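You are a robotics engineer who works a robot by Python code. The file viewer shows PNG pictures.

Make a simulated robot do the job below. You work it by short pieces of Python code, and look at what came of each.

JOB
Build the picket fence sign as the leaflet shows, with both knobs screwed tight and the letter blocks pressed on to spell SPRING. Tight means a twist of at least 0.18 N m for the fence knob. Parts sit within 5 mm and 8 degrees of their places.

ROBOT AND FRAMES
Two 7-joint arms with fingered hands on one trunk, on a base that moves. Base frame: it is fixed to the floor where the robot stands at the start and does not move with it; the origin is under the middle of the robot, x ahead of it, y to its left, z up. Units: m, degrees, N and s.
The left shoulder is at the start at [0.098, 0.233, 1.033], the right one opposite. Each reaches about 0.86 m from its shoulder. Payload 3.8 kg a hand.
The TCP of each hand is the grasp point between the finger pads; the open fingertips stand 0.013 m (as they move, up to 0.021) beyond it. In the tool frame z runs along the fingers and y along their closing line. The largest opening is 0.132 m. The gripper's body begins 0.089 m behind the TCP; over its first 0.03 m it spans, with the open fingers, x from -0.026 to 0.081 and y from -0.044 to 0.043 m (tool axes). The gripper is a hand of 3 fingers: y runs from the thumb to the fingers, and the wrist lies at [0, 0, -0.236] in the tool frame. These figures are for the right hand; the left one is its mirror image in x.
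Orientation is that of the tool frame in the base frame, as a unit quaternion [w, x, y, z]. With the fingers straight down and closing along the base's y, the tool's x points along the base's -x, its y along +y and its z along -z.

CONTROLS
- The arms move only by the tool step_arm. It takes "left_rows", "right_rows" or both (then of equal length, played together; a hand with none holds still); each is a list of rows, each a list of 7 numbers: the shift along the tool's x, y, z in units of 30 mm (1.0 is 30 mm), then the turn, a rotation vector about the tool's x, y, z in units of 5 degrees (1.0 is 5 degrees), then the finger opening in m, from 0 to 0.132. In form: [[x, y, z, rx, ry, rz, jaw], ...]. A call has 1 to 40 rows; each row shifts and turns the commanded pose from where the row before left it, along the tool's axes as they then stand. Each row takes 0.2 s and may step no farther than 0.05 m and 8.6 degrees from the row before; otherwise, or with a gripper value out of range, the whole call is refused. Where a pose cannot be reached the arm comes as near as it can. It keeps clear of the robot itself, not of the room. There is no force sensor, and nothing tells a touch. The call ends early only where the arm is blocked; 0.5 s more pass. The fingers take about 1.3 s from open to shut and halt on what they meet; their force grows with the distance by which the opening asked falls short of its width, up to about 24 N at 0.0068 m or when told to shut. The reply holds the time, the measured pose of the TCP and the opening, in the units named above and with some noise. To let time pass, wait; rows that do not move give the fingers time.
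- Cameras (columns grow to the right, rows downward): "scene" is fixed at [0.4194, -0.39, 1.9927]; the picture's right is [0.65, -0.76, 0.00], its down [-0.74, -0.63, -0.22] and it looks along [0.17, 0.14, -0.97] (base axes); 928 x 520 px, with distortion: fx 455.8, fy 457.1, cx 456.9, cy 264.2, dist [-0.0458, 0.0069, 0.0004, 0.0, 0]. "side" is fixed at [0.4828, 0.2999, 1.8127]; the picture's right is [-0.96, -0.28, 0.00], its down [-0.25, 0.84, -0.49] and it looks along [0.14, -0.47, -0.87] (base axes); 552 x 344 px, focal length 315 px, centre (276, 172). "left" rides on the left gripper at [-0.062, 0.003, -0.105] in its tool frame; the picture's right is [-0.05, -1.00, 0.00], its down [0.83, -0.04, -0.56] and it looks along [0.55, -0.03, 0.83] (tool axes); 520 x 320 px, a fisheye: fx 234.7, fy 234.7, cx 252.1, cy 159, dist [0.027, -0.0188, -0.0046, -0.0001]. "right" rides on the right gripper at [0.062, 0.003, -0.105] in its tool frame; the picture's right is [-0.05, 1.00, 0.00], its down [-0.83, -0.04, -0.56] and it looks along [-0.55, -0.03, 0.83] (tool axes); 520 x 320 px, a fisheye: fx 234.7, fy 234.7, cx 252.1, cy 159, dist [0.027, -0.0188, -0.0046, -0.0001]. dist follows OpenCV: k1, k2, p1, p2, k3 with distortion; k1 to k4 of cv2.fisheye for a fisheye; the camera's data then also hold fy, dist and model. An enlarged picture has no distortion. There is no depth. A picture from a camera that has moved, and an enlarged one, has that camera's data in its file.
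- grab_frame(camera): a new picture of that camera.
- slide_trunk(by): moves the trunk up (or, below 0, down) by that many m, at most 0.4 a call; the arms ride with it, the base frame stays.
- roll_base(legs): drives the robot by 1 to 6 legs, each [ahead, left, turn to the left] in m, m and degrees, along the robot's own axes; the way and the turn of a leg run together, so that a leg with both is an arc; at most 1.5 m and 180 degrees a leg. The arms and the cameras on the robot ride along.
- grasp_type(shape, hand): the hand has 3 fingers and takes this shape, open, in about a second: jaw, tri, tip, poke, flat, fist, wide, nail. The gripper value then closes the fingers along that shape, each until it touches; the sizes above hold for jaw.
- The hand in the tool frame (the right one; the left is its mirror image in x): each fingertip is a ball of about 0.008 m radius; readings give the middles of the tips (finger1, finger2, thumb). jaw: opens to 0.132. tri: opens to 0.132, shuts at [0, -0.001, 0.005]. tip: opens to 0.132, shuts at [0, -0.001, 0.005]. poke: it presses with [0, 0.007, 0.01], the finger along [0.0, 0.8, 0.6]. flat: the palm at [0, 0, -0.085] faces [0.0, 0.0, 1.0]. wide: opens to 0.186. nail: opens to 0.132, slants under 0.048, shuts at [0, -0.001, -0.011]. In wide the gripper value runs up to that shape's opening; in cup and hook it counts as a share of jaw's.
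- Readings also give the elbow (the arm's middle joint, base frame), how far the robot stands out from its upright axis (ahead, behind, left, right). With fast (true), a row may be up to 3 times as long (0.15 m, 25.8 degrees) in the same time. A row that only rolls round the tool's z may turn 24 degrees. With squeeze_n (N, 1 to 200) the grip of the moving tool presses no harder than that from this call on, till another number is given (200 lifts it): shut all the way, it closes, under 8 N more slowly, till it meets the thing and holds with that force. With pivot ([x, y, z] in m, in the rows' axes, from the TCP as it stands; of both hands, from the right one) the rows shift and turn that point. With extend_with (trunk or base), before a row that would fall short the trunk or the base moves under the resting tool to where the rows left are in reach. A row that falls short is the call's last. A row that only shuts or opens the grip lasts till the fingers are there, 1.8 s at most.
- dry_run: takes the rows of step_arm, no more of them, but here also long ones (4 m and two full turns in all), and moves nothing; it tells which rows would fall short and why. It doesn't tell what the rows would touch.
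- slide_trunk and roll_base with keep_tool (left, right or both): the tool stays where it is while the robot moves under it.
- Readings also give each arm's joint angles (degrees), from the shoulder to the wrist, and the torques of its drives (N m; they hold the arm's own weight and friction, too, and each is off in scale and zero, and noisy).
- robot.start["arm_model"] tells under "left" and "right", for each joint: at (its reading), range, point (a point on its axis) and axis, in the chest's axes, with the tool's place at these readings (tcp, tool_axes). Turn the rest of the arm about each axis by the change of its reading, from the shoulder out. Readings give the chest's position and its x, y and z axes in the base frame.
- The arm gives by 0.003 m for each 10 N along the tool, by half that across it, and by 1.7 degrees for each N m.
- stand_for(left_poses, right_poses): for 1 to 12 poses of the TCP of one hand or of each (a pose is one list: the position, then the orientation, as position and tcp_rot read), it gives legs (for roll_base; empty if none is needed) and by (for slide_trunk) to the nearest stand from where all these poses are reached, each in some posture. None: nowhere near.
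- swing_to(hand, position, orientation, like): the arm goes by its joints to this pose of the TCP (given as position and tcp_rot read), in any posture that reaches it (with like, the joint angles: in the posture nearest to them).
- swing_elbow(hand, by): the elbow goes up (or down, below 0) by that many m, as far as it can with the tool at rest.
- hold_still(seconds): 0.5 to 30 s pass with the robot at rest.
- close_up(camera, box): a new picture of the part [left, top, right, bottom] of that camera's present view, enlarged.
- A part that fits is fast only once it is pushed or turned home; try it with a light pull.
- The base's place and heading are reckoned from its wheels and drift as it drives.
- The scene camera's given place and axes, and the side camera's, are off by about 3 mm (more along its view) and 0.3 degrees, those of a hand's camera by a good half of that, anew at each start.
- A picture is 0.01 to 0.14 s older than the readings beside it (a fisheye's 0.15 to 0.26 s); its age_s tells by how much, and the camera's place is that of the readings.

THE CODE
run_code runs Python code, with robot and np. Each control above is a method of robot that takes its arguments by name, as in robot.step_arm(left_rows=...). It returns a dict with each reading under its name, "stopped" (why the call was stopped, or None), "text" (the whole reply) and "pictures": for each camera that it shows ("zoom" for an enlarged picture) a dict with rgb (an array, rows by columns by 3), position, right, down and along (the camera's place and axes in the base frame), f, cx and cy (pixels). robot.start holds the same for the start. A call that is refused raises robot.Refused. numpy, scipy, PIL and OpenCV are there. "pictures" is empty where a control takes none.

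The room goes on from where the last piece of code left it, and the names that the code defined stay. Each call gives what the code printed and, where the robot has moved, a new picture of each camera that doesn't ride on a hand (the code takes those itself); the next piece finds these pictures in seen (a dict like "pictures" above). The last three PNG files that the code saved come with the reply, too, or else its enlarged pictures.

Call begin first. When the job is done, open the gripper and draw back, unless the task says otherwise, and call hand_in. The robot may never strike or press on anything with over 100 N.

Request:
begin()

```text
The code runs in /workdir/runs/start0.
clock: 0.0
left_position: [0.4896, 0.1293, 1.0157]
left_tcp_rot: [0.0, 0.0, 1.0, 0.0]
left_gripper_width: 0.1318
left_shape: jaw
left_fingertips: [[-0.0119, 0.0741, 0.0056], [0.0119, 0.0739, 0.0053], [0.0, -0.075, 0.0043]]
left_joint angles: [127.1, 59.3, -55.6, 95.6, -72.5, 114.3, -18.9]
left_joint torques: [15.11, 2.54, 4.97, -1.63, -0.19, -0.05, -0.09]
left_elbow: [0.3774, 0.3705, 1.1206]
right_position: [0.3815, -0.2165, 1.0144]
right_tcp_rot: [0.0, 0.0, 1.0, 0.0]
right_gripper_width: 0.1317
right_shape: jaw
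right_fingertips: [[0.0118, 0.0737, 0.0054], [-0.012, 0.074, 0.0046], [-0.0002, -0.0743, 0.0044]]
right_joint angles: [118.4, 79.8, -41.6, 120.4, -58.3, 115.0, 168.5]
right_joint torques: [6.32, 2.55, 7.47, -3.17, 0.0, -0.08, 0.01]
right_elbow: [0.3043, -0.4707, 1.1099]
trunk travel left (down, up): [-0.325, 0.157]
robot x, y, heading: [-0.0007, 0.002, -0.1]
stands out: [0.578, 0.283, 0.446, 0.542]
chest position: [0.0515, 0.0008, 1.0254]
chest axes: [[0.8578, 0.0, -0.514], [0.0, 1.0, 0.0], [0.514, 0.0, 0.8578]]
at 0 s; pictures: scene, side
```

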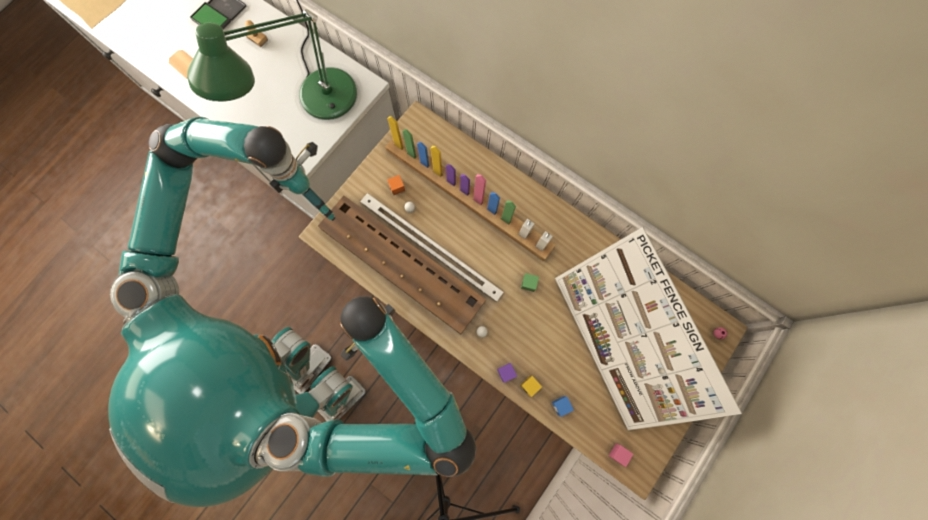

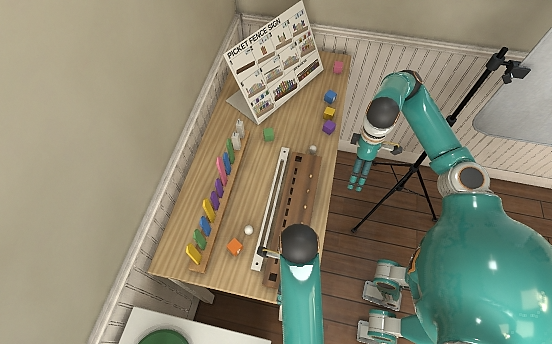

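```python
from PIL import Image
import cv2, time
print(robot.start.keys())
print(robot.start['arm_model'])
def save(p,name):
    Image.fromarray(p['rgb']).save(name)
r=robot.close_up(camera='scene',box=[545,220,755,440]); 
z=r['pictures']['zoom']; print({k:v for k,v in z.items() if k!='rgb'}, z['rgb'].shape); save(z,'a.png')
r=robot.close_up(camera='side',box=[215,0,335,130]); save(r['pictures']['zoom'],'b.png')
r=robot.close_up(camera='scene',box=[300,100,570,350]); save(r['pictures']['zoom'],'c.png')
print(r['text'])
```

```text
dict_keys(['stopped', 'text', 'clock', 'left_position', 'left_tcp_rot', 'left_gripper_width', 'left_shape', 'left_fingertips', 'left_joint angles', 'left_joint torques', 'left_elbow', 'right_position', 'right_tcp_rot', 'right_gripper_width', 'right_shape', 'right_fingertips', 'right_joint angles', 'right_joint torques', 'right_elbow', 'trunk travel left (down, up)', 'robot x, y, heading', 'stands out', 'chest position', 'chest axes', 'pictures', 'arm_model'])
{'left': {'at': [127.07, 59.35, -55.56, 95.6, -72.48, 114.3, -18.92], 'range': [[-66.0, 170.0], [-23.0, 147.0], [-147.0, 147.0], [2.0, 144.0], [-164.0, 164.0], [-115.0, 115.0], [-172.0, 172.0]], 'point': [[0.02, 0.1739, 0.0], [0.0363, 0.2332, 0.0312], [0.0935, 0.2825, 0.0917], [0.23, 0.3733, 0.2496], [0.2517, 0.3038, 0.3178], [0.2603, 0.1294, 0.4201], [0.2886, 0.1294, 0.3729]], 'axis': [[0.0, -0.9553, -0.2955], [-0.6028, -0.2358, 0.7623], [-0.5915, -0.5091, -0.6252], [0.8, -0.2737, -0.534], [-0.0425, 0.8618, -0.5054], [0.8116, 0.3248, 0.4856], [-0.5136, 0.0004, 0.858]], 'slides': [False, False, False, False, False, False, False], 'tcp': [0.3817, 0.1293, 0.2173], 'tool_axes': [[-0.858, -0.0006, -0.5136], [-0.0003, 1.0, -0.0007], [0.5136, -0.0004, -0.858]]}, 'right': {'at': [118.36, 79.83,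 -41.65, 120.39, -58.28, 115.04, 168.51], 'range': [[-66.0, 170.0], [-23.0, 147.0], [-147.0, 147.0], [2.0, 144.0], [-164.0, 164.0], [-115.0, 115.0], [-172.0, 172.0]], 'point': [[0.02, -0.1739, 0.0], [0.038, -0.234, 0.0287], [0.0771, -0.3099, 0.0743], [0.1732, -0.47, 0.2044], [0.18, -0.3969, 0.272], [0.1673, -0.2174, 0.3644], [0.1956, -0.2173, 0.3173]], 'axis': [[0.0, -0.9553, 0.2955], [0.475, -0.26, -0.8407], [0.4044, -0.784, 0.471], [-0.8997, -0.2484, 0.359], [-0.0627, 0.8874, 0.4568], [-0.8405, 0.1998, -0.5036], [0.5141, 0.0009, -0.8578]], 'slides': [False, False, False, False, False, False, False], 'tcp': [0.2888, -0.2172, 0.1617], 'tool_axes': [[-0.8578, 0.0006, -0.5141], [0.0, 1.0, 0.001], [0.5141, 0.0009, -0.8578]]}}
{'position': array([ 0.4194, -0.39  ,  1.9927]), 'right': array([ 0.6478, -0.7618,  0.    ]), 'down': array([-0.7426, -0.6314, -0.2236]), 'along': array([ 0.1704,  0.1449, -0.9747]), 'f': 1051.7, 'cx': 9.3, 'cy': 103.8, 'age_s': 0.018} (518, 928, 3)
2.06 times; it has an f, cx and cy of its own
at 0 s; pictures: a.png, b.png, c.png
```

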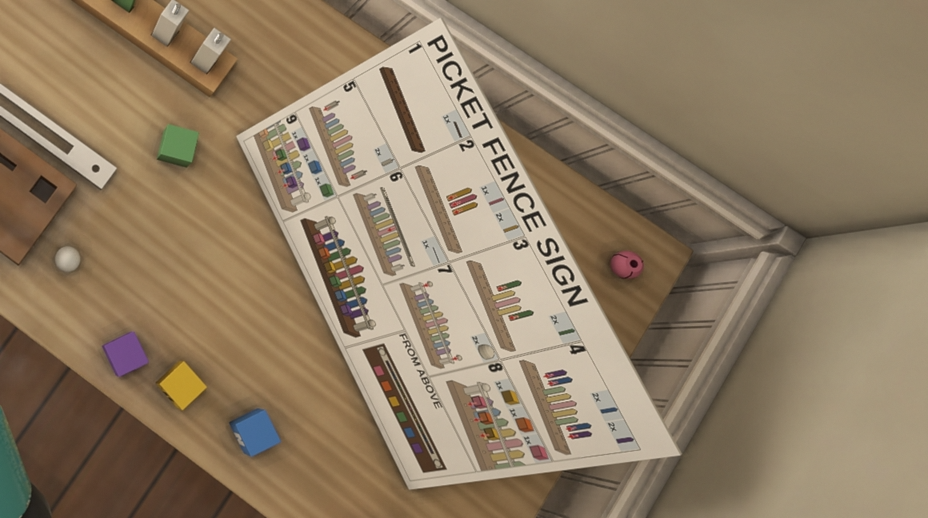

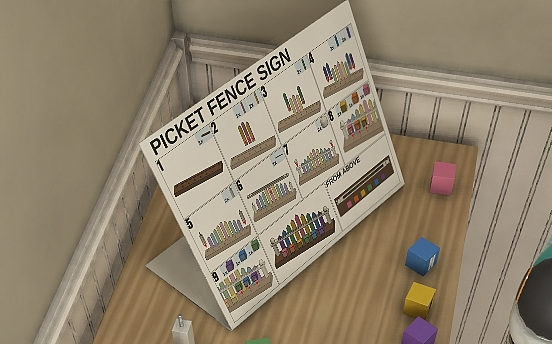

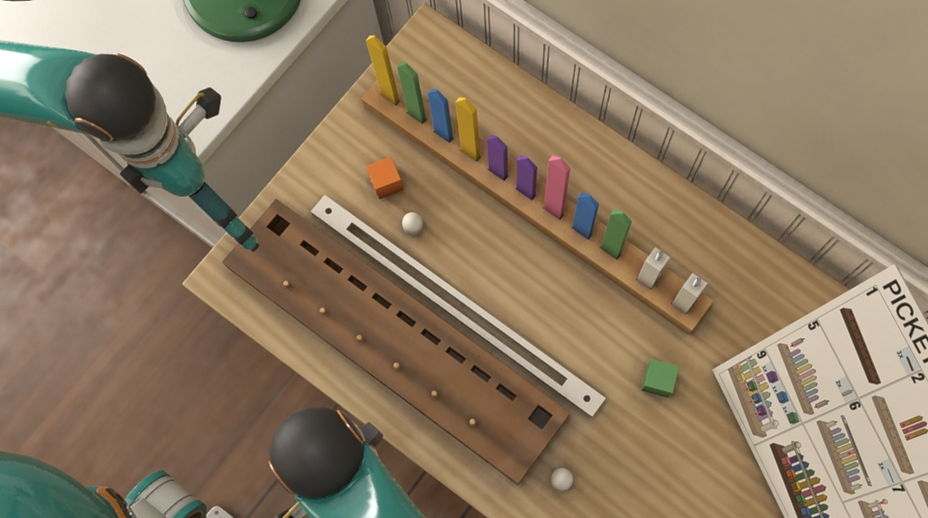

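```python
def zoom(cam,box):
    return robot.close_up(camera=cam,box=[float(b) for b in box])['pictures']['zoom']
def ray(p,u,v):
    R=np.array([p['right'],p['down'],p['along']]).T
    if 'dist' in p and p['dist'] is not None:
        K=np.array([[p['f'],0,p['cx']],[0,p.get('fy',p['f']),p['cy']],[0,0,1.]])
        pt=np.array([[[u,v]]],float)
        if 'fish' in str(p.get('model','')):
            q=cv2.fisheye.undistortPoints(pt,K,np.array(p['dist'],float))[0,0]
        else:
            q=cv2.undistortPoints(pt,K,np.array(p['dist'],float))[0,0]
    else:
        q=[(u-p['cx'])/p['f'],(v-p['cy'])/p['f']]
    d=R@np.array([q[0],q[1],1.]); return np.array(p['position']),d/np.linalg.norm(d)
def proj(p,X):
    X=np.atleast_2d(np.array(X,float))
    R=np.array([p['right'],p['down'],p['along']])
    c=(X-np.array(p['position']))@np.linalg.inv(R)
    if 'dist' in p and p['dist'] is not None:
        K=np.array([[p['f'],0,p['cx']],[0,p.get('fy',p['f']),p['cy']],[0,0,1.]])
        if 'fish' in str(p.get('model','')):
            return cv2.fisheye.projectPoints(c.reshape(-1,1,3),np.zeros(3),np.zeros(3),K,np.array(p['dist'],float))[0].reshape(-1,2)
        return cv2.projectPoints(c.reshape(-1,1,3),np.zeros(3),np.zeros(3),K,np.array(p['dist'],float))[0].reshape(-1,2)
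    return np.stack([c[:,0]/c[:,2]*p['f']+p['cx'],c[:,1]/c[:,2]*p['f']+p['cy']],1)
def onz(p,u,v,z):
    o,d=ray(p,u,v); return o+d*(z-o[2])/d[2]
def tri(obs):
    A=np.zeros((3,3));b=np.zeros(3);rs=[]
    for p,u,v in obs:
        o,d=ray(p,u,v);M=np.eye(3)-np.outer(d,d);A+=M;b+=M@o;rs.append((o,M))
    X=np.linalg.solve(A,b)
    return X,[float(np.linalg.norm(M@(X-o))) for o,M in rs]
def rect(p,o,ex,ey,w,h,s):
    # picture of the plane o+ex*a+ey*b, s pixels per m
    W,H=int(w*s),int(h*s)
    a,b=np.meshgrid(np.arange(W)/s,np.arange(H)/s)
    X=np.array(o)+a.reshape(-1,1)*np.array(ex)+b.reshape(-1,1)*np.array(ey)
    uv=proj(p,X).astype(np.float32).reshape(H,W,2)
    return cv2.remap(p['rgb'],uv[...,0],uv[...,1],cv2.INTER_CUBIC)
for k,p in robot.start['pictures'].items(): print(k,{a:b for a,b in p.items() if a!='rgb'})
S=robot.start['pictures']['scene']; D=robot.start['pictures']['side']
cs=[(641,229),(741,412),(630,428),(556,279)]; cd=[(223,53),(302,0),(324,70),(258,125)]
C=[]
for a,b in zip(cs,cd):
    X,e=tri([(S,*a),(D,*b)]);print(X,e);C.append(X)
C=np.array(C)
ex=C[1]-C[0]+C[2]-C[3]; w=np.linalg.norm(ex)/2; ex/=2*w
ey=C[3]-C[0]+C[2]-C[1]; h=np.linalg.norm(ey)/2; ey/=2*h
print(w,h,ex,ey)
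out=None
for bx in range(550,740,60):
  for by in range(225,430,70):
    zz=zoom('scene',[bx-5,by-5,bx+70,by+80])
    im=rect(zz,C[0],ex,ey,w,h,3600)
    m=rect(dict(zz,rgb=np.ones_like(zz['rgb'])*255),C[0],ex,ey,w,h,3600)[...,0]>250
    m=cv2.erode(m.astype(np.uint8),np.ones((7,7)))>0
    if out is None: out=im
    out[m]=im[m]
Image.fromarray(out).save('a.png')
```

```text
scene {'position': array([ 0.4194, -0.39  ,  1.9927]), 'right': array([ 0.6478, -0.7618,  0.    ]), 'down': array([-0.7426, -0.6314, -0.2236]), 'along': array([ 0.1704,  0.1449, -0.9747]), 'f': 455.8, 'cx': 456.9, 'cy': 264.2, 'fy': 457.1, 'dist': array([-0.0458,  0.0069,  0.0004,  0.    ,  0.    ]), 'model': 'radial', 'age_s': 0.018}
right {'position': array([ 0.3197, -0.2138,  1.1193]), 'right': array([ 5.390e-02,  9.985e-01, -9.000e-04]), 'down': array([ 0.8299, -0.0443,  0.5562]), 'along': array([ 0.5553, -0.0307, -0.831 ]), 'f': 234.7, 'cx': 252.1, 'cy': 159.0, 'fy': 234.7, 'dist': array([ 0.027 , -0.0188, -0.0046, -0.0001]), 'model': 'fisheye', 'age_s': 0.255}
left {'position': array([0.5523, 0.1327, 1.1201]), 'right': array([ 5.160e-02, -9.987e-01, -7.000e-04]), 'down': array([-0.8304, -0.0432,  0.5555]), 'along': array([-0.5548, -0.0281, -0.8315]), 'f': 234.7, 'cx': 252.1, 'cy': 159.0, 'fy': 234.7, 'dist': array([ 0.027 , -0.0188, -0.0046, -0.0001]), 'model': 'fisheye', 'age_s': 0.206}
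side {'position': array([0.4828, 0.2999, 1.8127]), 'right': array([-0.9594, -0.2821,  0.    ]), 'down': array([-0.246 ,  0.8364, -0.4898]), 'along': array([ 0.1382, -0.4699, -0.8718]), 'f': 315.1, 'cx': 276.0, 'cy': 172.0, 'age_s': 0.039}
[ 0.90371107 -0.50273148  1.06354833] [0.006252006145982465, 0.006252006145982325]
[ 0.72066067 -0.87679471  1.06327856] [0.0017401755034437832, 0.001740175503443583]
[ 0.58715608 -0.8165233   0.79701494] [0.0022724237389621215, 0.002272423738962168]
[ 0.77447886 -0.44100342  0.78904367] [0.0025945327496259742, 0.0025945327496262726]
0.4180641265253603 0.30673475450641524 [-0.44296217 -0.89649298  0.00921092] [-0.42828014  0.19886803 -0.88149171]
at 0 s; pictures: a.png
```

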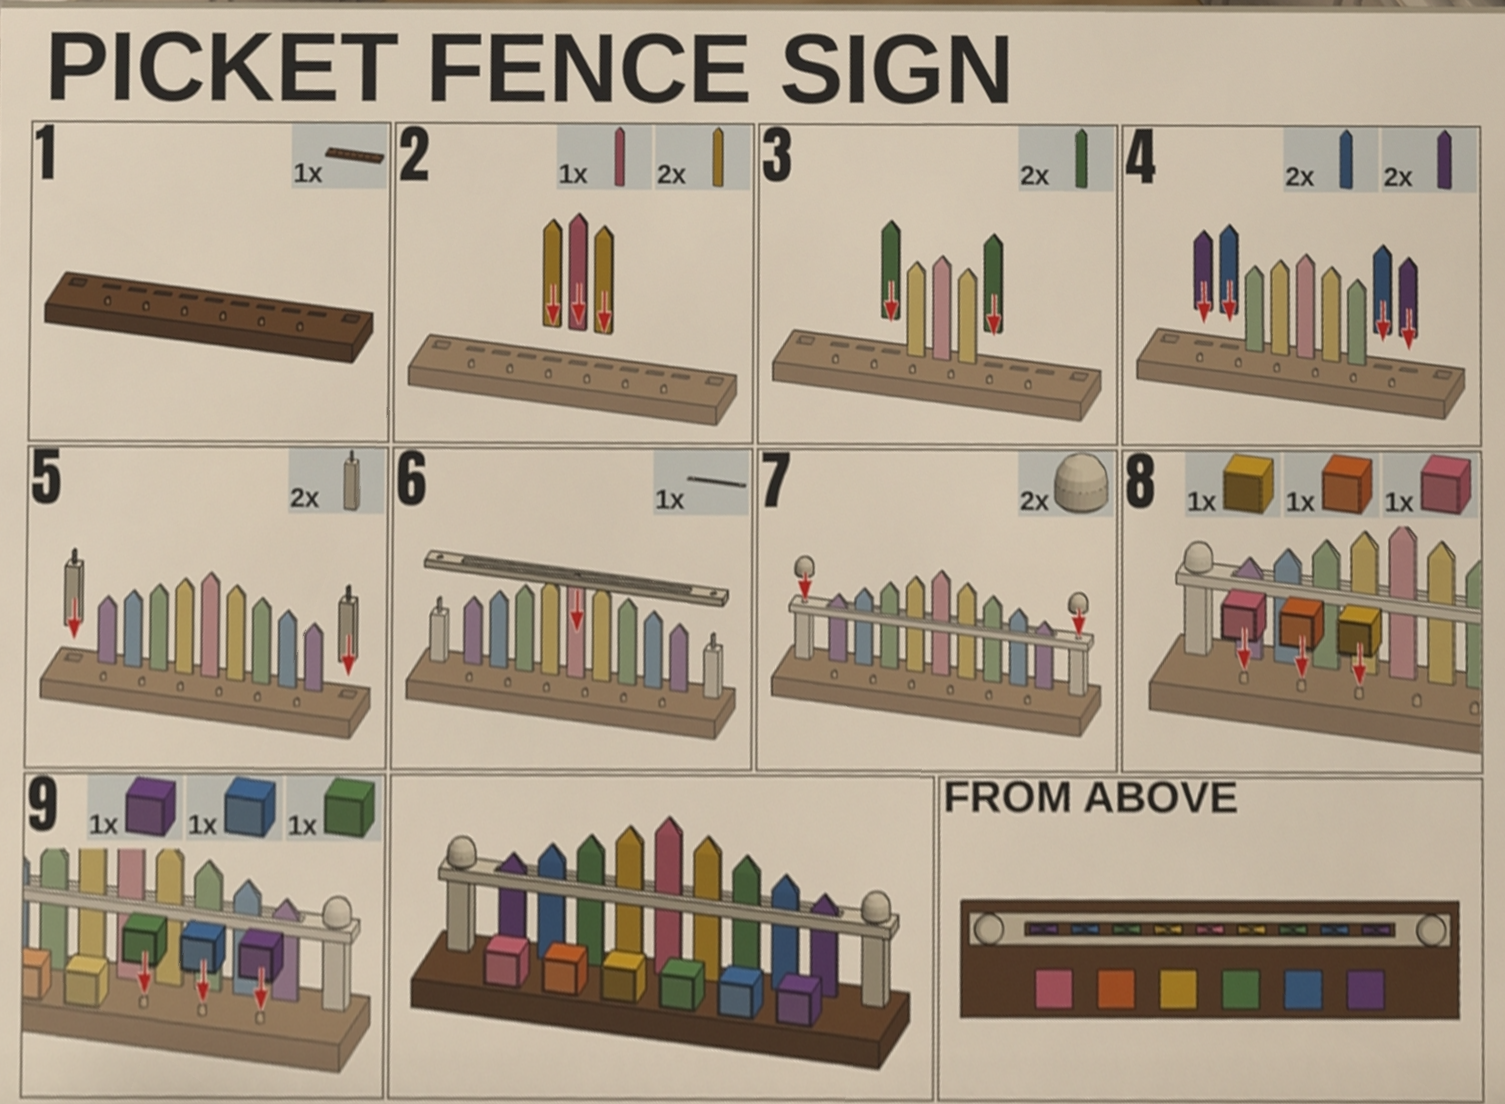

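```python
Z1=zoom('scene',[370,105,570,265]); save(Z1,'a.png')
Z2=zoom('side',[150,105,340,290]); save(Z2,'b.png')
Z3=zoom('side',[290,50,370,160]); save(Z3,'c.png')
```

```text
at 0 s; pictures: a.png, b.png, c.png
```

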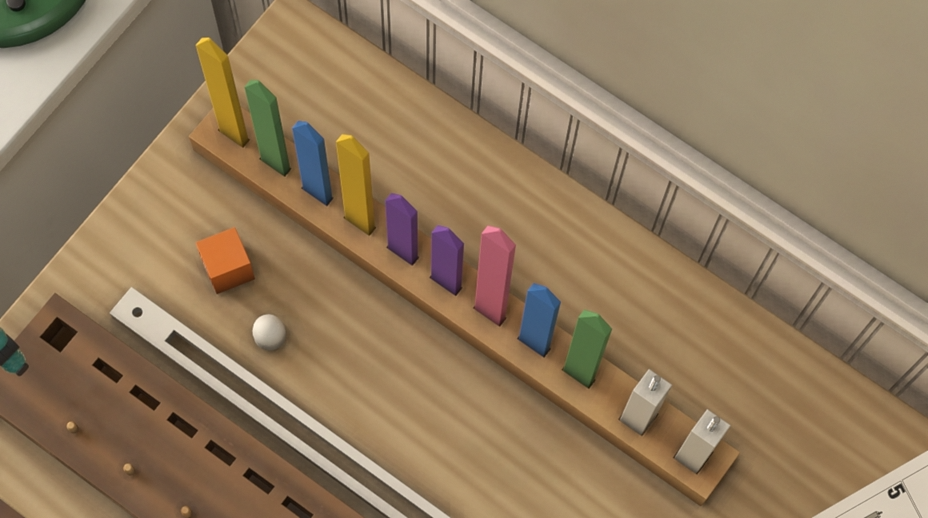

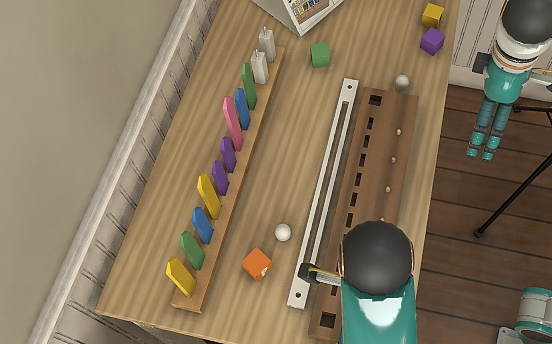

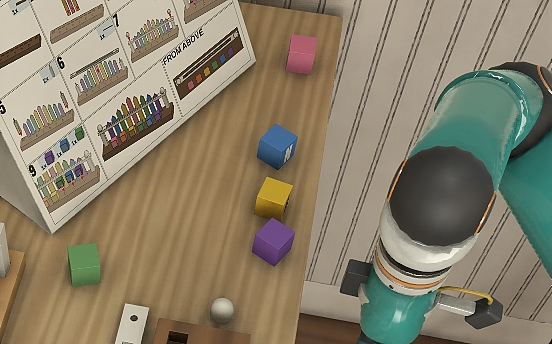

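```python
def grab(cam):
    return robot.grab_frame(camera=cam)['pictures'][cam]
def big(p,name,k=2):
    Image.fromarray(cv2.resize(p['rgb'],None,fx=k,fy=k,interpolation=cv2.INTER_CUBIC)).save(name)
big(grab('left'),'a.png'); big(grab('right'),'b.png')
Z4=zoom('scene',[470,310,650,480]); save(Z4,'c.png')
```

```text
at 0 s; pictures: a.png, b.png, c.png
```

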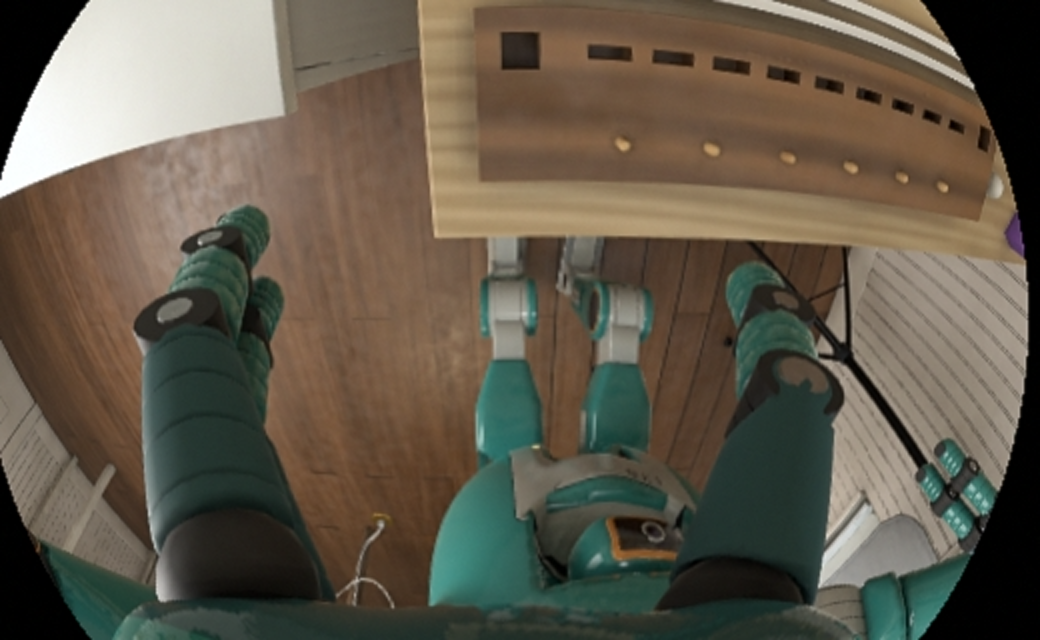

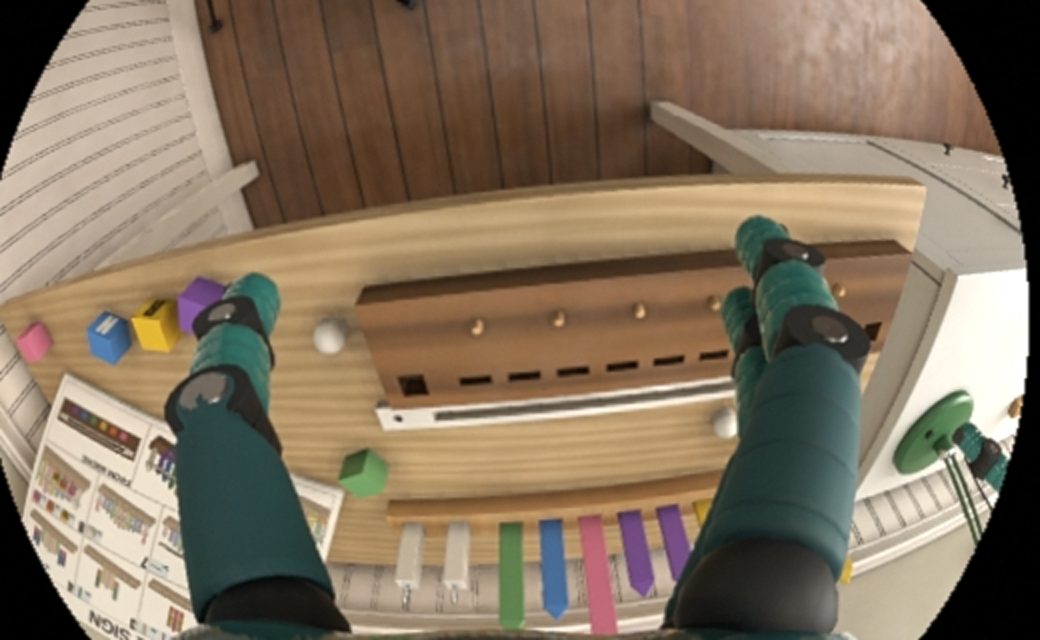

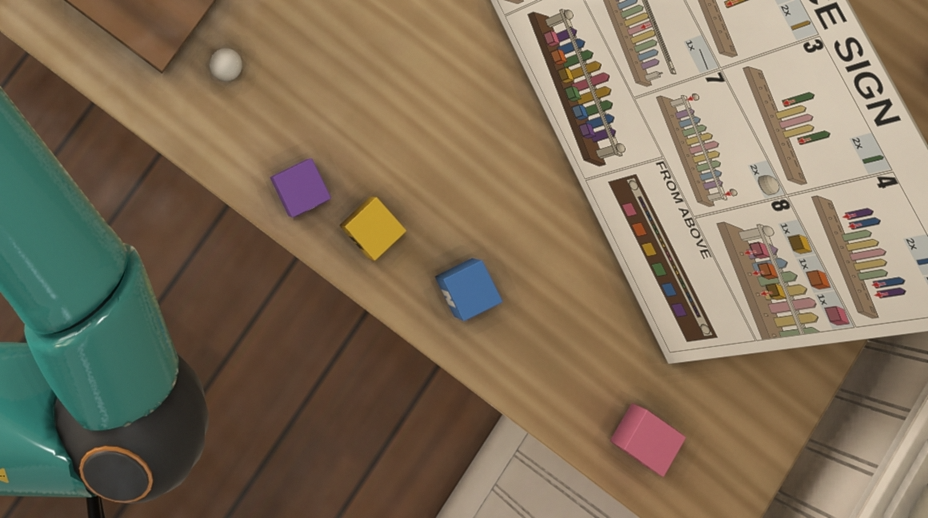

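```python
print('rail hole',tri([(Z1,137,312),(Z2,298,295)]))
print('stud1',tri([(Z1,654,377),(Z2,257,50)]))
print('stud2',tri([(Z1,714,418),(Z2,264,27)]))
print('knob',tri([(Z1,268,331),(Z2,283,232)]))
print('base hole',tri([(Z1,58,334),(Z2,327,320)]))
print('table corner',tri([(S,414,102),(D,148,272)]))
print('table corner',tri([(S,647,499),(D,350,55)]))
print('rack corner',tri([(Z1,191,136),(Z2,196,311)]))
print('rack corner',tri([(Z1,738,453),(Z2,261,43)]))
ZA=zoom('scene',[305,175,425,290]); save(ZA,'a.png')
ZB=zoom('scene',[400,240,520,350]); save(ZB,'b.png')
ZC=zoom('side',[250,135,335,215]); save(ZC,'c.png')
```

```text
rail hole (array([0.60717188, 0.09055051, 0.79925064]), [0.0004807694254300116, 0.0004807694254300565])
stud1 (array([ 0.80722949, -0.29558241,  0.91887643]), [0.0011651589356190023, 0.0011651589356190966])
stud2 (array([ 0.81210399, -0.35074333,  0.91891753]), [0.0020921443654728132, 0.002092144365473215])
knob (array([ 0.66719721, -0.00748591,  0.80110371]), [0.0007025492602192479, 0.0007025492602192556])
base hole (array([0.54647822, 0.11973748, 0.81955124]), [0.0005836666229557921, 0.000583666622955493])
table corner (array([0.93000506, 0.20974036, 0.78192464]), [0.0038484049268763293, 0.003848404926876251])
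table corner (array([ 0.48558091, -0.9497022 ,  0.7940303 ]), [0.00348210630911022, 0.003482106309110212])
rack corner (array([0.76033988, 0.16488527, 0.80361344]), [0.002457739626428513, 0.0024577396264284755])
rack corner (array([ 0.8389104 , -0.38077338,  0.81956825]), [0.003681391258731229, 0.0036813912587311272])
at 0 s; pictures: a.png, b.png, c.png
```

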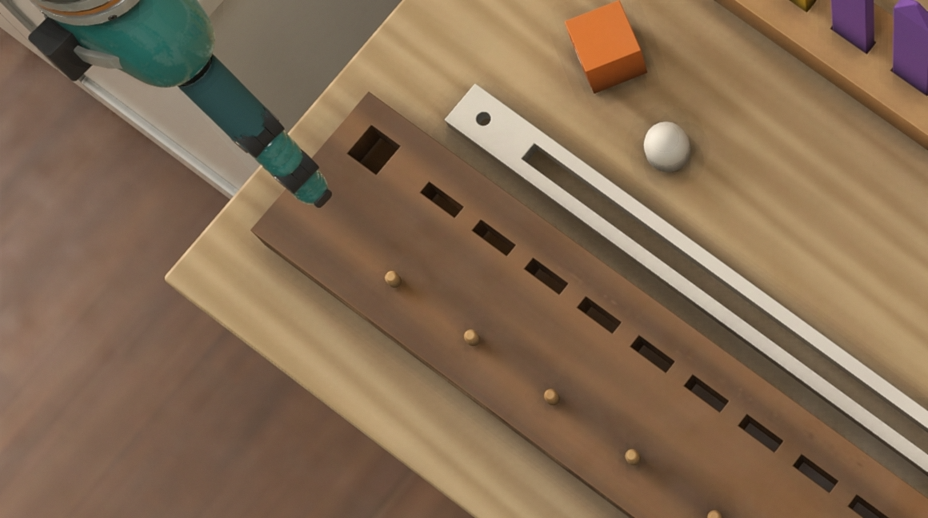

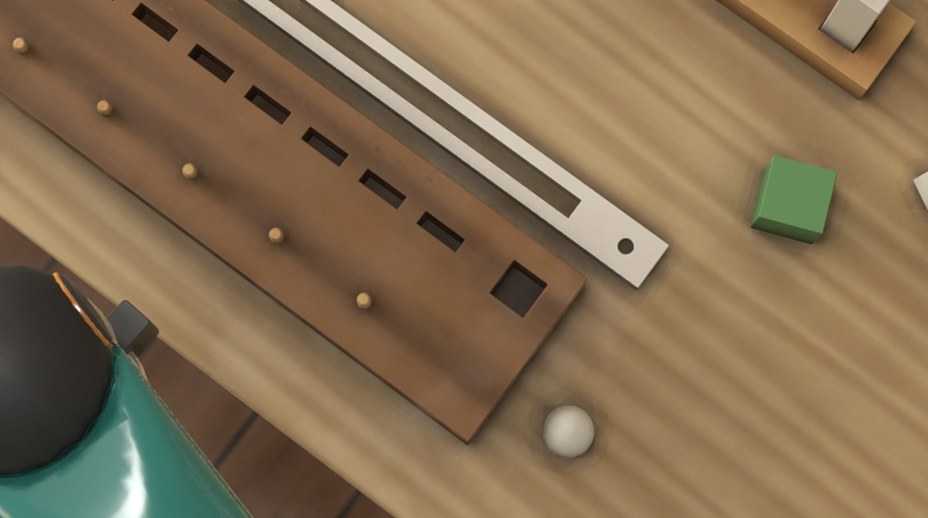

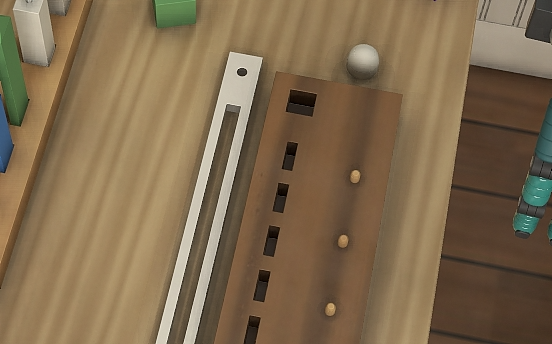

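```python
print('rail holeR',tri([(ZB,625.5,246),(ZC,242,72)]))
print('base holeR',tri([(ZB,518.5,288.5),(ZC,302,103)]))
print('base corner',tri([(ZB,469,442),(ZC,402,95)]))
print('peg6 top',tri([(ZB,364,299.5),(ZC,355.5,174)]))
print('knobR',tri([(ZB,569,431),(ZC,363,61)]))
def topview(p,z,x0,x1,y0,y1,s,grid=0.05,name=None):
    # up = +x, left = +y
    im=rect(p,[x1,y1,z],[0,-1,0],[-1,0,0],y1-y0,x1-x0,s).copy()
    if grid:
        for x in np.arange(np.ceil(x0/grid)*grid,x1,grid):
            v=int(round((x1-x)*s)); cv2.line(im,(0,v),(8,v),(255,0,0),1); cv2.putText(im,'%.3f'%x,(9,v+4),0,0.4,(255,0,0),1)
            for y in np.arange(np.ceil(y0/grid)*grid,y1,grid):
                u=int(round((y1-y)*s)); cv2.drawMarker(im,(u,v),(0,255,255),cv2.MARKER_CROSS,5,1)
        for y in np.arange(np.ceil(y0/grid)*grid,y1,grid):
            u=int(round((y1-y)*s)); cv2.putText(im,'%.3f'%y,(u-20,12),0,0.4,(255,0,0),1)
    if name: Image.fromarray(im).save(name)
    return im
ZW=zoom('scene',[300,100,570,350])
topview(ZW,0.82,0.42,0.92,-0.48,0.22,2000,name='a.png');
for n,(u,v) in dict(hL=(373.5,149),s1=(441.5,199),s2=(493.5,237),s3=(546,276),s4=(598.5,314.5),s5=(652,354),c1=(370,92),c2=(252,231)).items(): print(n,onz(ZA,u,v,.82).round(4))
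for n,(u,v) in dict(s4=(155,22),s5=(211,63),s6=(267.5,104),s7=(324.5,146),s8=(382.5,188.5),s9=(441,231),hR=(518.5,288.5),c3=(585,280),c4=(469,442)).items(): print(n,onz(ZB,u,v,.82).round(4))
print([onz(ZB,u,v,.82).round(4) for u,v in [(417,222),(428,211),(465,241),(456,251),(490,291),(514,260),(548,286),(523,317)]])
print([onz(ZB,u,v,.80).round(4) for u,v in [(668,245),(639,287),(581,201),(569,217),(625.5,246),(617.5,246),(634,246)]])
print([onz(ZA,u,v,.80).round(4) for u,v in [(476,85),(445,120),(535,144),(522,159),(483.5,119)]])
```

```text
rail holeR (array([ 0.63475063, -0.33756468,  0.80418629]), [0.0015180693500869318, 0.0015180693500870476])
base holeR (array([ 0.57440497, -0.30879519,  0.82465246]), [0.0009637153004728033, 0.0009637153004726223])
base corner (array([ 0.49373623, -0.34191837,  0.82300192]), [0.0012353839712610799, 0.001235383971261089])
peg6 top (array([ 0.51432298, -0.2494373 ,  0.83314085]), [0.0008785076132602694, 0.0008785076132604466])
knobR (array([ 0.53491588, -0.37903293,  0.80448861]), [0.001189301865381423, 0.0011893018653815065])
hL [0.5461 0.1191 0.82  ]
s1 [0.5495 0.066  0.82  ]
s2 [0.5522 0.026  0.82  ]
s3 [ 0.5546 -0.0144  0.82  ]
s4 [ 0.5573 -0.0542  0.82  ]
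s5 [ 0.5598 -0.0946  0.82  ]
c1 [0.5713 0.146  0.82  ]
c2 [0.4612 0.1388 0.82  ]
s4 [ 0.5573 -0.0547  0.82  ]
s5 [ 0.5599 -0.0947  0.82  ]
s6 [ 0.5628 -0.1346  0.82  ]
s7 [ 0.5653 -0.1747  0.82  ]
s8 [ 0.568  -0.2151  0.82  ]
s9 [ 0.5708 -0.2553  0.82  ]
hR [ 0.574  -0.3084  0.82  ]
c3 [ 0.6013 -0.3332  0.82  ]
c4 [ 0.4927 -0.3417  0.82  ]
[array([ 0.5661, -0.2419,  0.82  ]), array([ 0.5747, -0.2425,  0.82  ]), array([ 0.5752, -0.269 ,  0.82  ]), array([ 0.5677, -0.2688,  0.82  ]), array([ 0.5629, -0.2974,  0.82  ]), array([ 0.5846, -0.2964,  0.82  ]), array([ 0.5856, -0.3199,  0.82  ]), array([ 0.5636, -0.3204,  0.82  ])]
[array([ 0.6498, -0.3551,  0.8   ]), array([ 0.6209, -0.3578,  0.8   ]), array([ 0.6376, -0.302 ,  0.8   ]), array([ 0.6261, -0.3027,  0.8   ]), array([ 0.634 , -0.3373,  0.8   ]), array([ 0.6311, -0.3339,  0.8   ]), array([ 0.6371, -0.341 ,  0.8   ])]
[array([0.6198, 0.1083, 0.8   ]), array([0.5906, 0.1072, 0.8   ]), array([0.615 , 0.0543, 0.8   ]), array([0.6027, 0.0538, 0.8   ]), array([0.6064, 0.0896, 0.8   ])]
at 0 s; pictures: a.png
```

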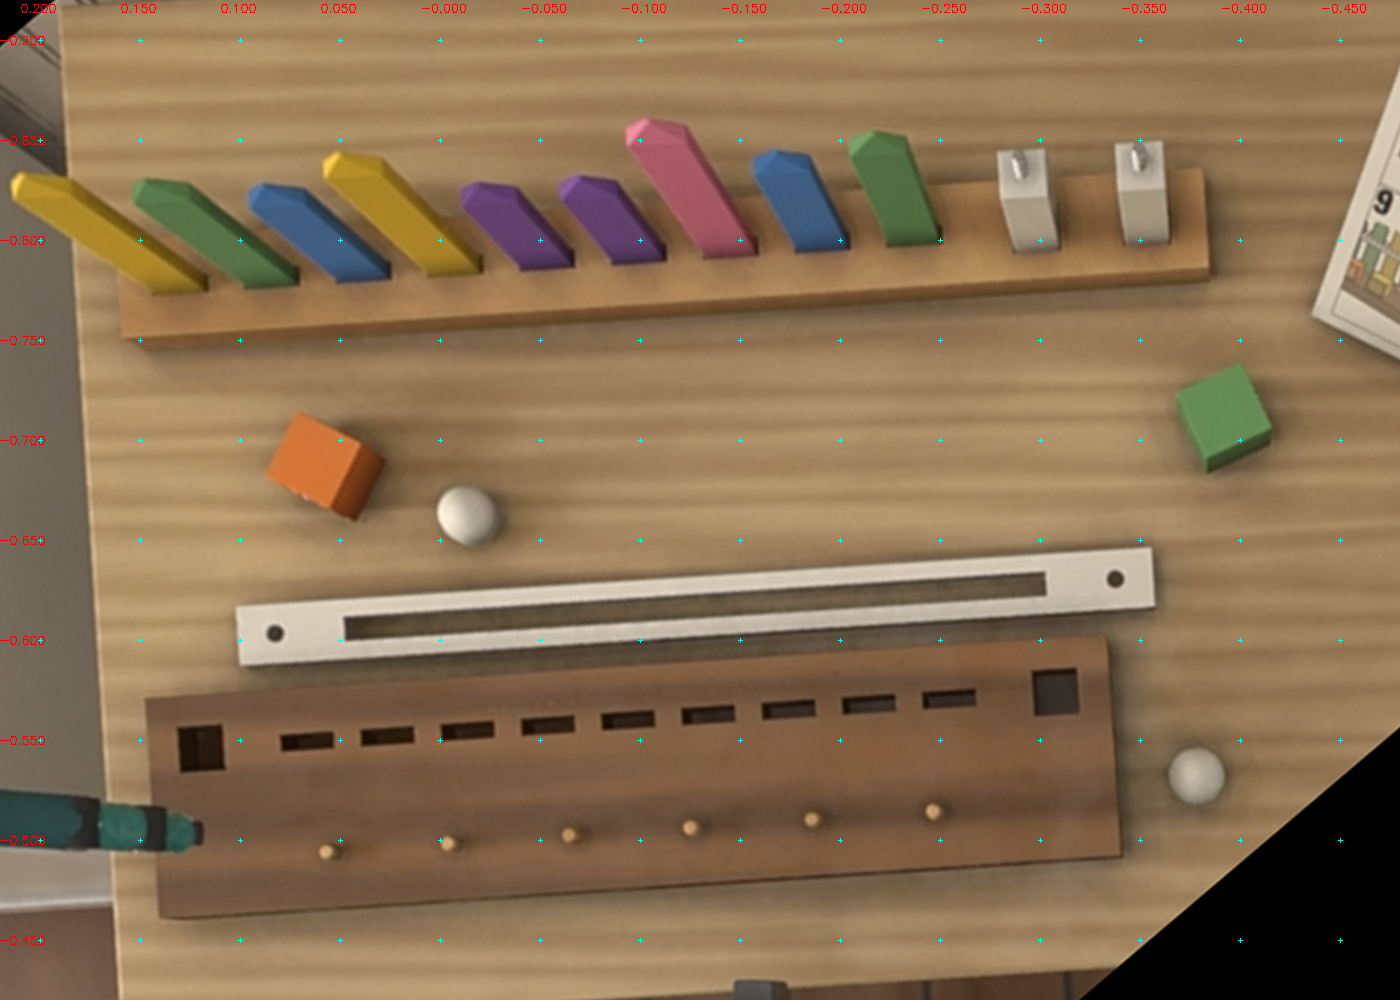

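```python
T1=zoom('scene',[330,380,600,520]); save(T1,'a.png')
T2=zoom('side',[330,20,552,250]); save(T2,'b.png')
T3=zoom('scene',[130,0,400,200]); save(T3,'c.png')
from scipy.spatial.transform import Rotation as Rot
def q2R(q): return Rot.from_quat([q[1],q[2],q[3],q[0]]).as_matrix()
def R2q(R):
    q=Rot.from_matrix(R).as_quat(); return [float(q[3]),float(q[0]),float(q[1]),float(q[2])]
def Rz(a): return Rot.from_euler('z',a,degrees=True).as_matrix()
def Ry(a): return Rot.from_euler('y',a,degrees=True).as_matrix()
def Rx(a): return Rot.from_euler('x',a,degrees=True).as_matrix()
R0=q2R([0,0,1,0])
def down(a): return Rz(a)@R0
for h,k in (('right','right_poses'),('left','left_poses')):
  for a in (93.7,-86.3):
    ps=[[0.78,0.13,0.93],[0.78,0.13,1.0],[0.81,-0.35,0.9],[0.81,-0.35,0.97],[0.546,0.119,0.9],[0.574,-0.308,0.9],[0.56,-0.09,1.0]]
    r=robot.stand_for(**{k:[p+R2q(down(a)) for p in ps]}); print(h,a,r['text'])
```

```text
right 93.7 legs: [[0.15, -0.075, 0.0], [0.0, 0.0, 60.0]]
by: 0.0
right -86.3 legs: [[0.15, -0.075, 0.0], [0.0, 0.0, 60.0]]
by: 0.0
left 93.7 legs: [[0.15, 0.0, 0.0], [0.0, 0.0, -90.0]]
by: 0.0
left -86.3 legs: [[0.225, -0.075, 0.0], [0.0, 0.0, -60.0]]
by: -0.1
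at 0 s; pictures: scene, side, a.png, b.png, c.png
```

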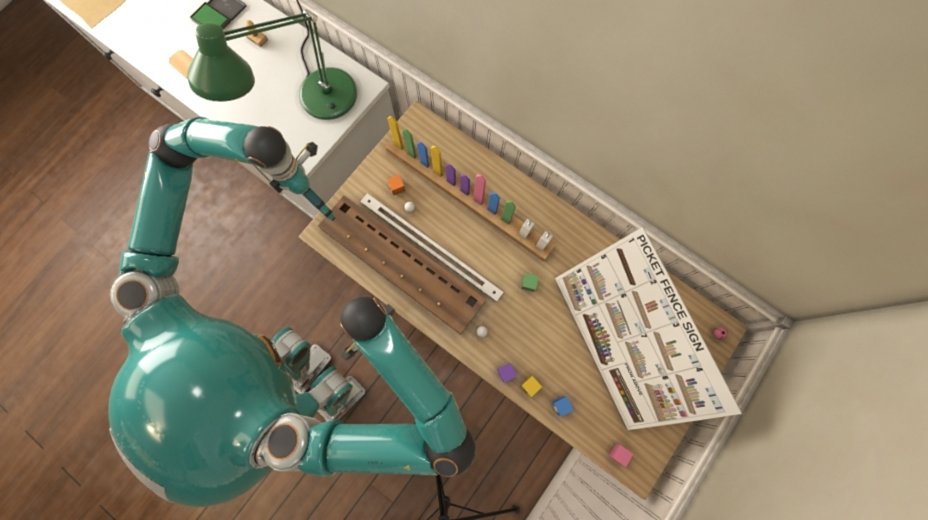

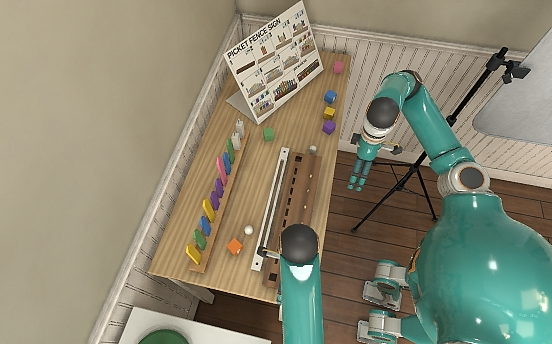

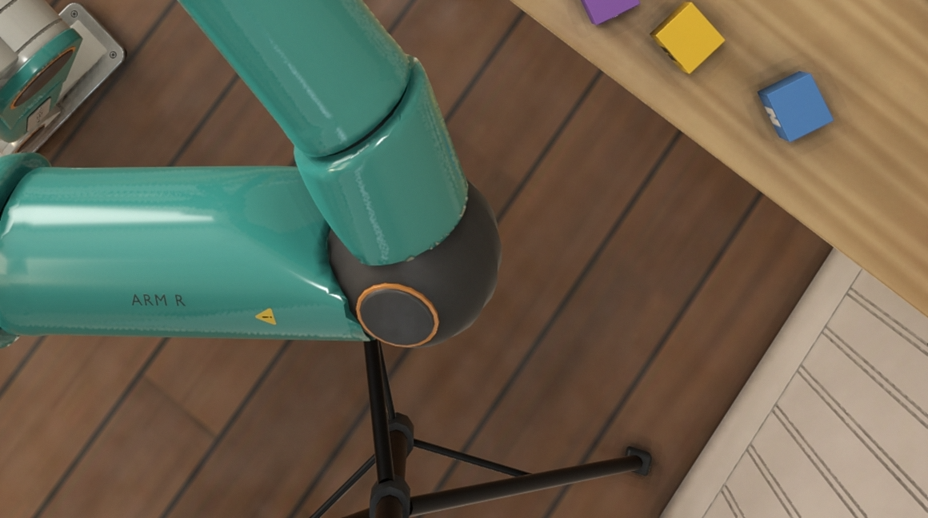

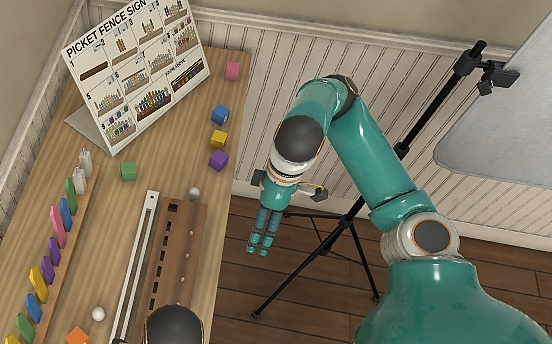

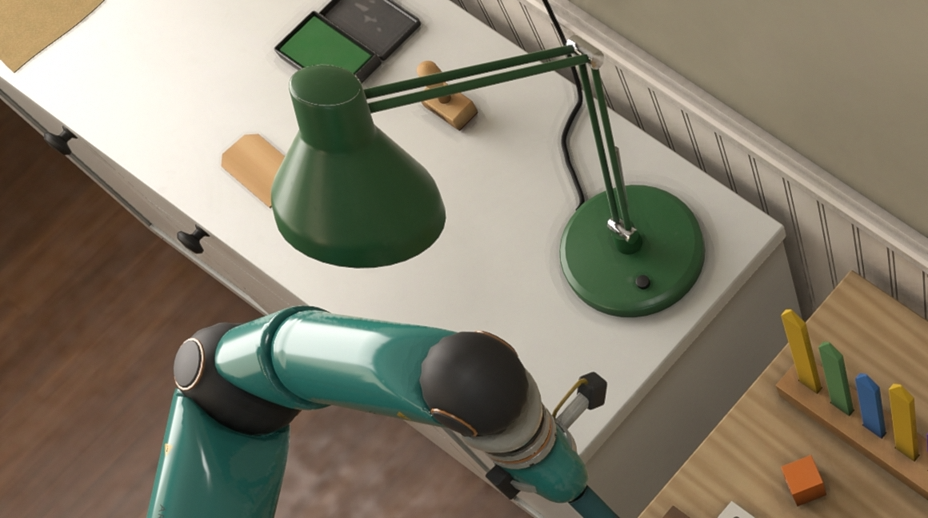

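```python
print('tripod feet',onz(D,353,231,0),onz(D,438,222,0),onz(S,516,509,0))
print('desk corner',tri([(S,389,83),(D,133,308)]))
print('desk front',onz(D,271,340,0.75))
print('lamp base',onz(S,328,93,0.77))
for z in (1.0,1.1,1.2,1.3): print('lamp head',z,onz(S,221,78,z))
print('robot toes',onz(S,364,392,0.03),onz(S,332,358,0.03),onz(D,362,290,0.03))
for z in (1.0,1.2,1.4): print('tripod head',onz(D,497,60,z))
for n,(u,v) in dict(purple=(299,187),yellow=(375,227),blue=(472,288),pink=(652,441)).items(): print(n,onz(Z4,u,v,.826).round(4))
AM=robot.start['arm_model']
def fk(h,q,chest=None,full=False):
    m=AM[h]; T=np.eye(4); pts=[];axs=[]
    for i in range(7):
        a=np.array(m['axis'][i]);a/=np.linalg.norm(a);p=np.array(m['point'][i])
        pts.append(T[:3,:3]@p+T[:3,3]); axs.append(T[:3,:3]@a)
        R=Rot.from_rotvec(a*np.radians(q[i]-m['at'][i])).as_matrix()
        E=np.eye(4);E[:3,:3]=R;E[:3,3]=p-R@p;T=T@E
    P=T[:3,:3]@np.array(m['tcp'])+T[:3,3]; R=T[:3,:3]@np.array(m['tool_axes']).T
    if chest is not None:
        cp,cR=chest; P=cp+cR@P; R=cR@R; pts=[cp+cR@p for p in pts]; axs=[cR@a for a in axs]
    return (P,R,np.array(pts),np.array(axs)) if full else (P,R)
def chest_of(r): return np.array(r['chest position']),np.array(r['chest axes']).T
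r=robot.start
for h in ('left','right'):
    P,R,pts,axs=fk(h,r[h+'_joint angles'],chest_of(r),True); print(P,R.round(3),pts.round(3),sep='\n')
```

```text
tripod feet [ 2.15070727e-01 -4.19201230e-01 -2.22044605e-16] [-0.26953348 -0.62067924  0.        ] [ 0.15141368 -0.93139052  0.        ]
desk corner (array([0.93242909, 0.31831015, 0.76802048]), [0.0010752098386152562, 0.0010752098386152926])
desk front [0.5036849  0.28162289 0.75      ]
lamp base [0.78533572 0.43637097 0.77      ]
lamp head 1.0 [0.57376203 0.52137135 1.        ]
lamp head 1.1 [0.55821231 0.42956402 1.1       ]
lamp head 1.2 [0.5426626  0.33775669 1.2       ]
lamp head 1.3 [0.52711288 0.24594937 1.3       ]
robot toes [ 0.09592044 -0.15627092  0.03      ] [0.10951084 0.04169018 0.03      ] [ 0.11827425 -0.0948716   0.03      ]
tripod head [-0.03816629 -0.82420668  1.        ]
tripod head [ 0.09004001 -0.54757159  1.2       ]
tripod head [ 0.21824631 -0.2709365   1.4       ]
purple [ 0.4929 -0.4901  0.826 ]
yellow [ 0.5086 -0.5582  0.826 ]
blue [ 0.5221 -0.6486  0.826 ]
pink [ 0.5221 -0.8295  0.826 ]
[0.49059875 0.12981478 1.01552928]
[[-1. -0. -0.]
 [-0.  1.  0.]
 [ 0.  0. -1.]]
[[0.069 0.175 1.015]
 [0.099 0.234 1.034]
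 [0.179 0.283 1.056]
 [0.377 0.374 1.121]
 [0.431 0.304 1.169]
 [0.491 0.13  1.252]
 [0.491 0.13  1.197]]
[ 0.38242647 -0.21599764  1.01600979]
[[-1.    -0.001  0.002]
 [-0.     1.     0.002]
 [-0.002  0.002 -1.   ]]
[[ 0.069 -0.173  1.015]
 [ 0.099 -0.233  1.031]
 [ 0.156 -0.309  1.05 ]
 [ 0.305 -0.469  1.112]
 [ 0.346 -0.396  1.166]
 [ 0.382 -0.216  1.252]
 [ 0.382 -0.216  1.197]]
at 0 s; pictures: none, as the robot has not moved
```

```python
def ik(h,P,R,chest,q0,iters=150,qpref=None):
    q=np.array(q0,float); lo,hi=np.array(AM[h]['range']).T
    for it in range(iters):
        p,Rr,pts,axs=fk(h,q,chest,True)
        e=np.r_[np.array(P)-p,0.3*Rot.from_matrix(R@Rr.T).as_rotvec()]
        J=np.vstack([np.cross(axs,p-pts).T,0.3*axs.T])
        Ji=J.T@np.linalg.inv(J@J.T+1e-4*np.eye(6))
        m=(q-(lo+hi)/2)/((hi-lo)/2)
        g=-0.3*m**7 if qpref is None else 0.3*np.radians(np.array(qpref)-q)
        if it>iters-15: g=g*0
        dq=Ji@e+(np.eye(7)-Ji@J)@g
        dq*=min(1,0.3/ max(1e-9,np.abs(dq).max()))
        q=np.clip(q+np.degrees(dq),lo,hi)
    p,Rr,pts,axs=fk(h,q,chest,True)
    return q,np.linalg.norm(p-P),np.degrees(Rot.from_matrix(R@Rr.T).magnitude()),pts[3]
ch=chest_of(robot.start)
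np.set_printoptions(precision=4,suppress=True,linewidth=160)
for dx,dy in ((0.2,-0.1),):
  c=(ch[0]+[dx,dy,0],ch[1])
  for h,ps in (('left',[[0.78,0.13,0.93],[0.78,0.13,0.98],[0.79,-0.05,0.98],[0.546,0.119,0.9],[0.56,-0.055,0.99],[0.56,-0.055,0.93],[0.5,0.05,0.85],[0.6,0.05,0.8]]),('right',[[0.79,-0.007,0.98],[0.79,-0.145,0.99],[0.81,-0.35,0.89],[0.56,-0.095,0.99],[0.574,-0.308,0.9],[0.514,-0.25,0.85],[0.5,-0.065,0.85],[0.52,-0.83,0.81]])):
    q0=np.array(robot.start[h+'_joint angles']);q0[6]=75
    for p in ps:
        q,e,a,el=ik(h,p,down(93.7),c,q0,60); print(h,p,q.round(0),round(e,4),round(a,1),el.round(2))
```

```text
left [0.78, 0.13, 0.93] [135.  69. -91.  84. -71.  92.  47.] 0.0 0.0 [0.54 0.31 1.14]
left [0.78, 0.13, 0.98] [141.  68. -92.  80. -67.  97.  45.] 0.0 0.0 [0.54 0.3  1.17]
left [0.79, -0.05, 0.98] [144.  43. -92.  65. -64.  95.  56.] 0.0 0.0 [0.59 0.17 1.18]
left [0.546, 0.119, 0.9] [123.  92. -68. 140. -67.  91.  81.] 0.0 0.0 [0.46 0.4  1.12]
left [0.56, -0.055, 0.99] [145.  57. -73. 117. -58.  93.  99.] 0.0 0.0 [0.56 0.24 1.19]
left [0.56, -0.055, 0.93] [139.  56. -76. 123. -65.  88. 101.] 0.0 0.0 [0.57 0.24 1.17]
left [0.5, 0.05, 0.85] [122.  75. -72. 144. -75.  84. 105.] 0.0272 4.8 [0.53 0.35 1.11]
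left [0.6, 0.05, 0.8] [118.  72. -82. 131. -85.  81.  88.] 0.0 0.0 [0.54 0.34 1.08]
right [0.79, -0.007, 0.98] [146.  13. -90.  28. -64. 101.  43.] 0.0 0.0 [ 0.57 -0.2   1.15]
right [0.79, -0.145, 0.99] [145.  42. -92.  63. -63.  96.  48.] 0.0 0.0 [ 0.59 -0.36  1.18]
right [0.81, -0.35, 0.89] [129.  67. -90.  78. -74.  90.  34.] 0.0 0.0 [ 0.56 -0.51  1.12]
right [0.56, -0.095, 0.99] [146.  48. -73. 111. -59.  93.  94.] 0.0 0.0 [ 0.57 -0.39  1.2 ]
right [0.574, -0.308, 0.9] [126.  88. -73. 135. -68.  90.  72.] 0.0 0.0 [ 0.47 -0.59  1.12]
right [0.514, -0.25, 0.85] [122.  76. -73. 144. -75.  85.  95.] 0.0136 2.4 [ 0.53 -0.55  1.11]
right [0.5, -0.065, 0.85] [135.  36. -80. 125. -76.  81. 113.] 0.0 0.0 [ 0.61 -0.34  1.13]
right [0.52, -0.83, 0.81] [ 81. 121. -87.  70. -54.  70. -40.] 0.0 0.0 [ 0.31 -0.64  1.13]
at 0 s; pictures: none, as the robot has not moved
```

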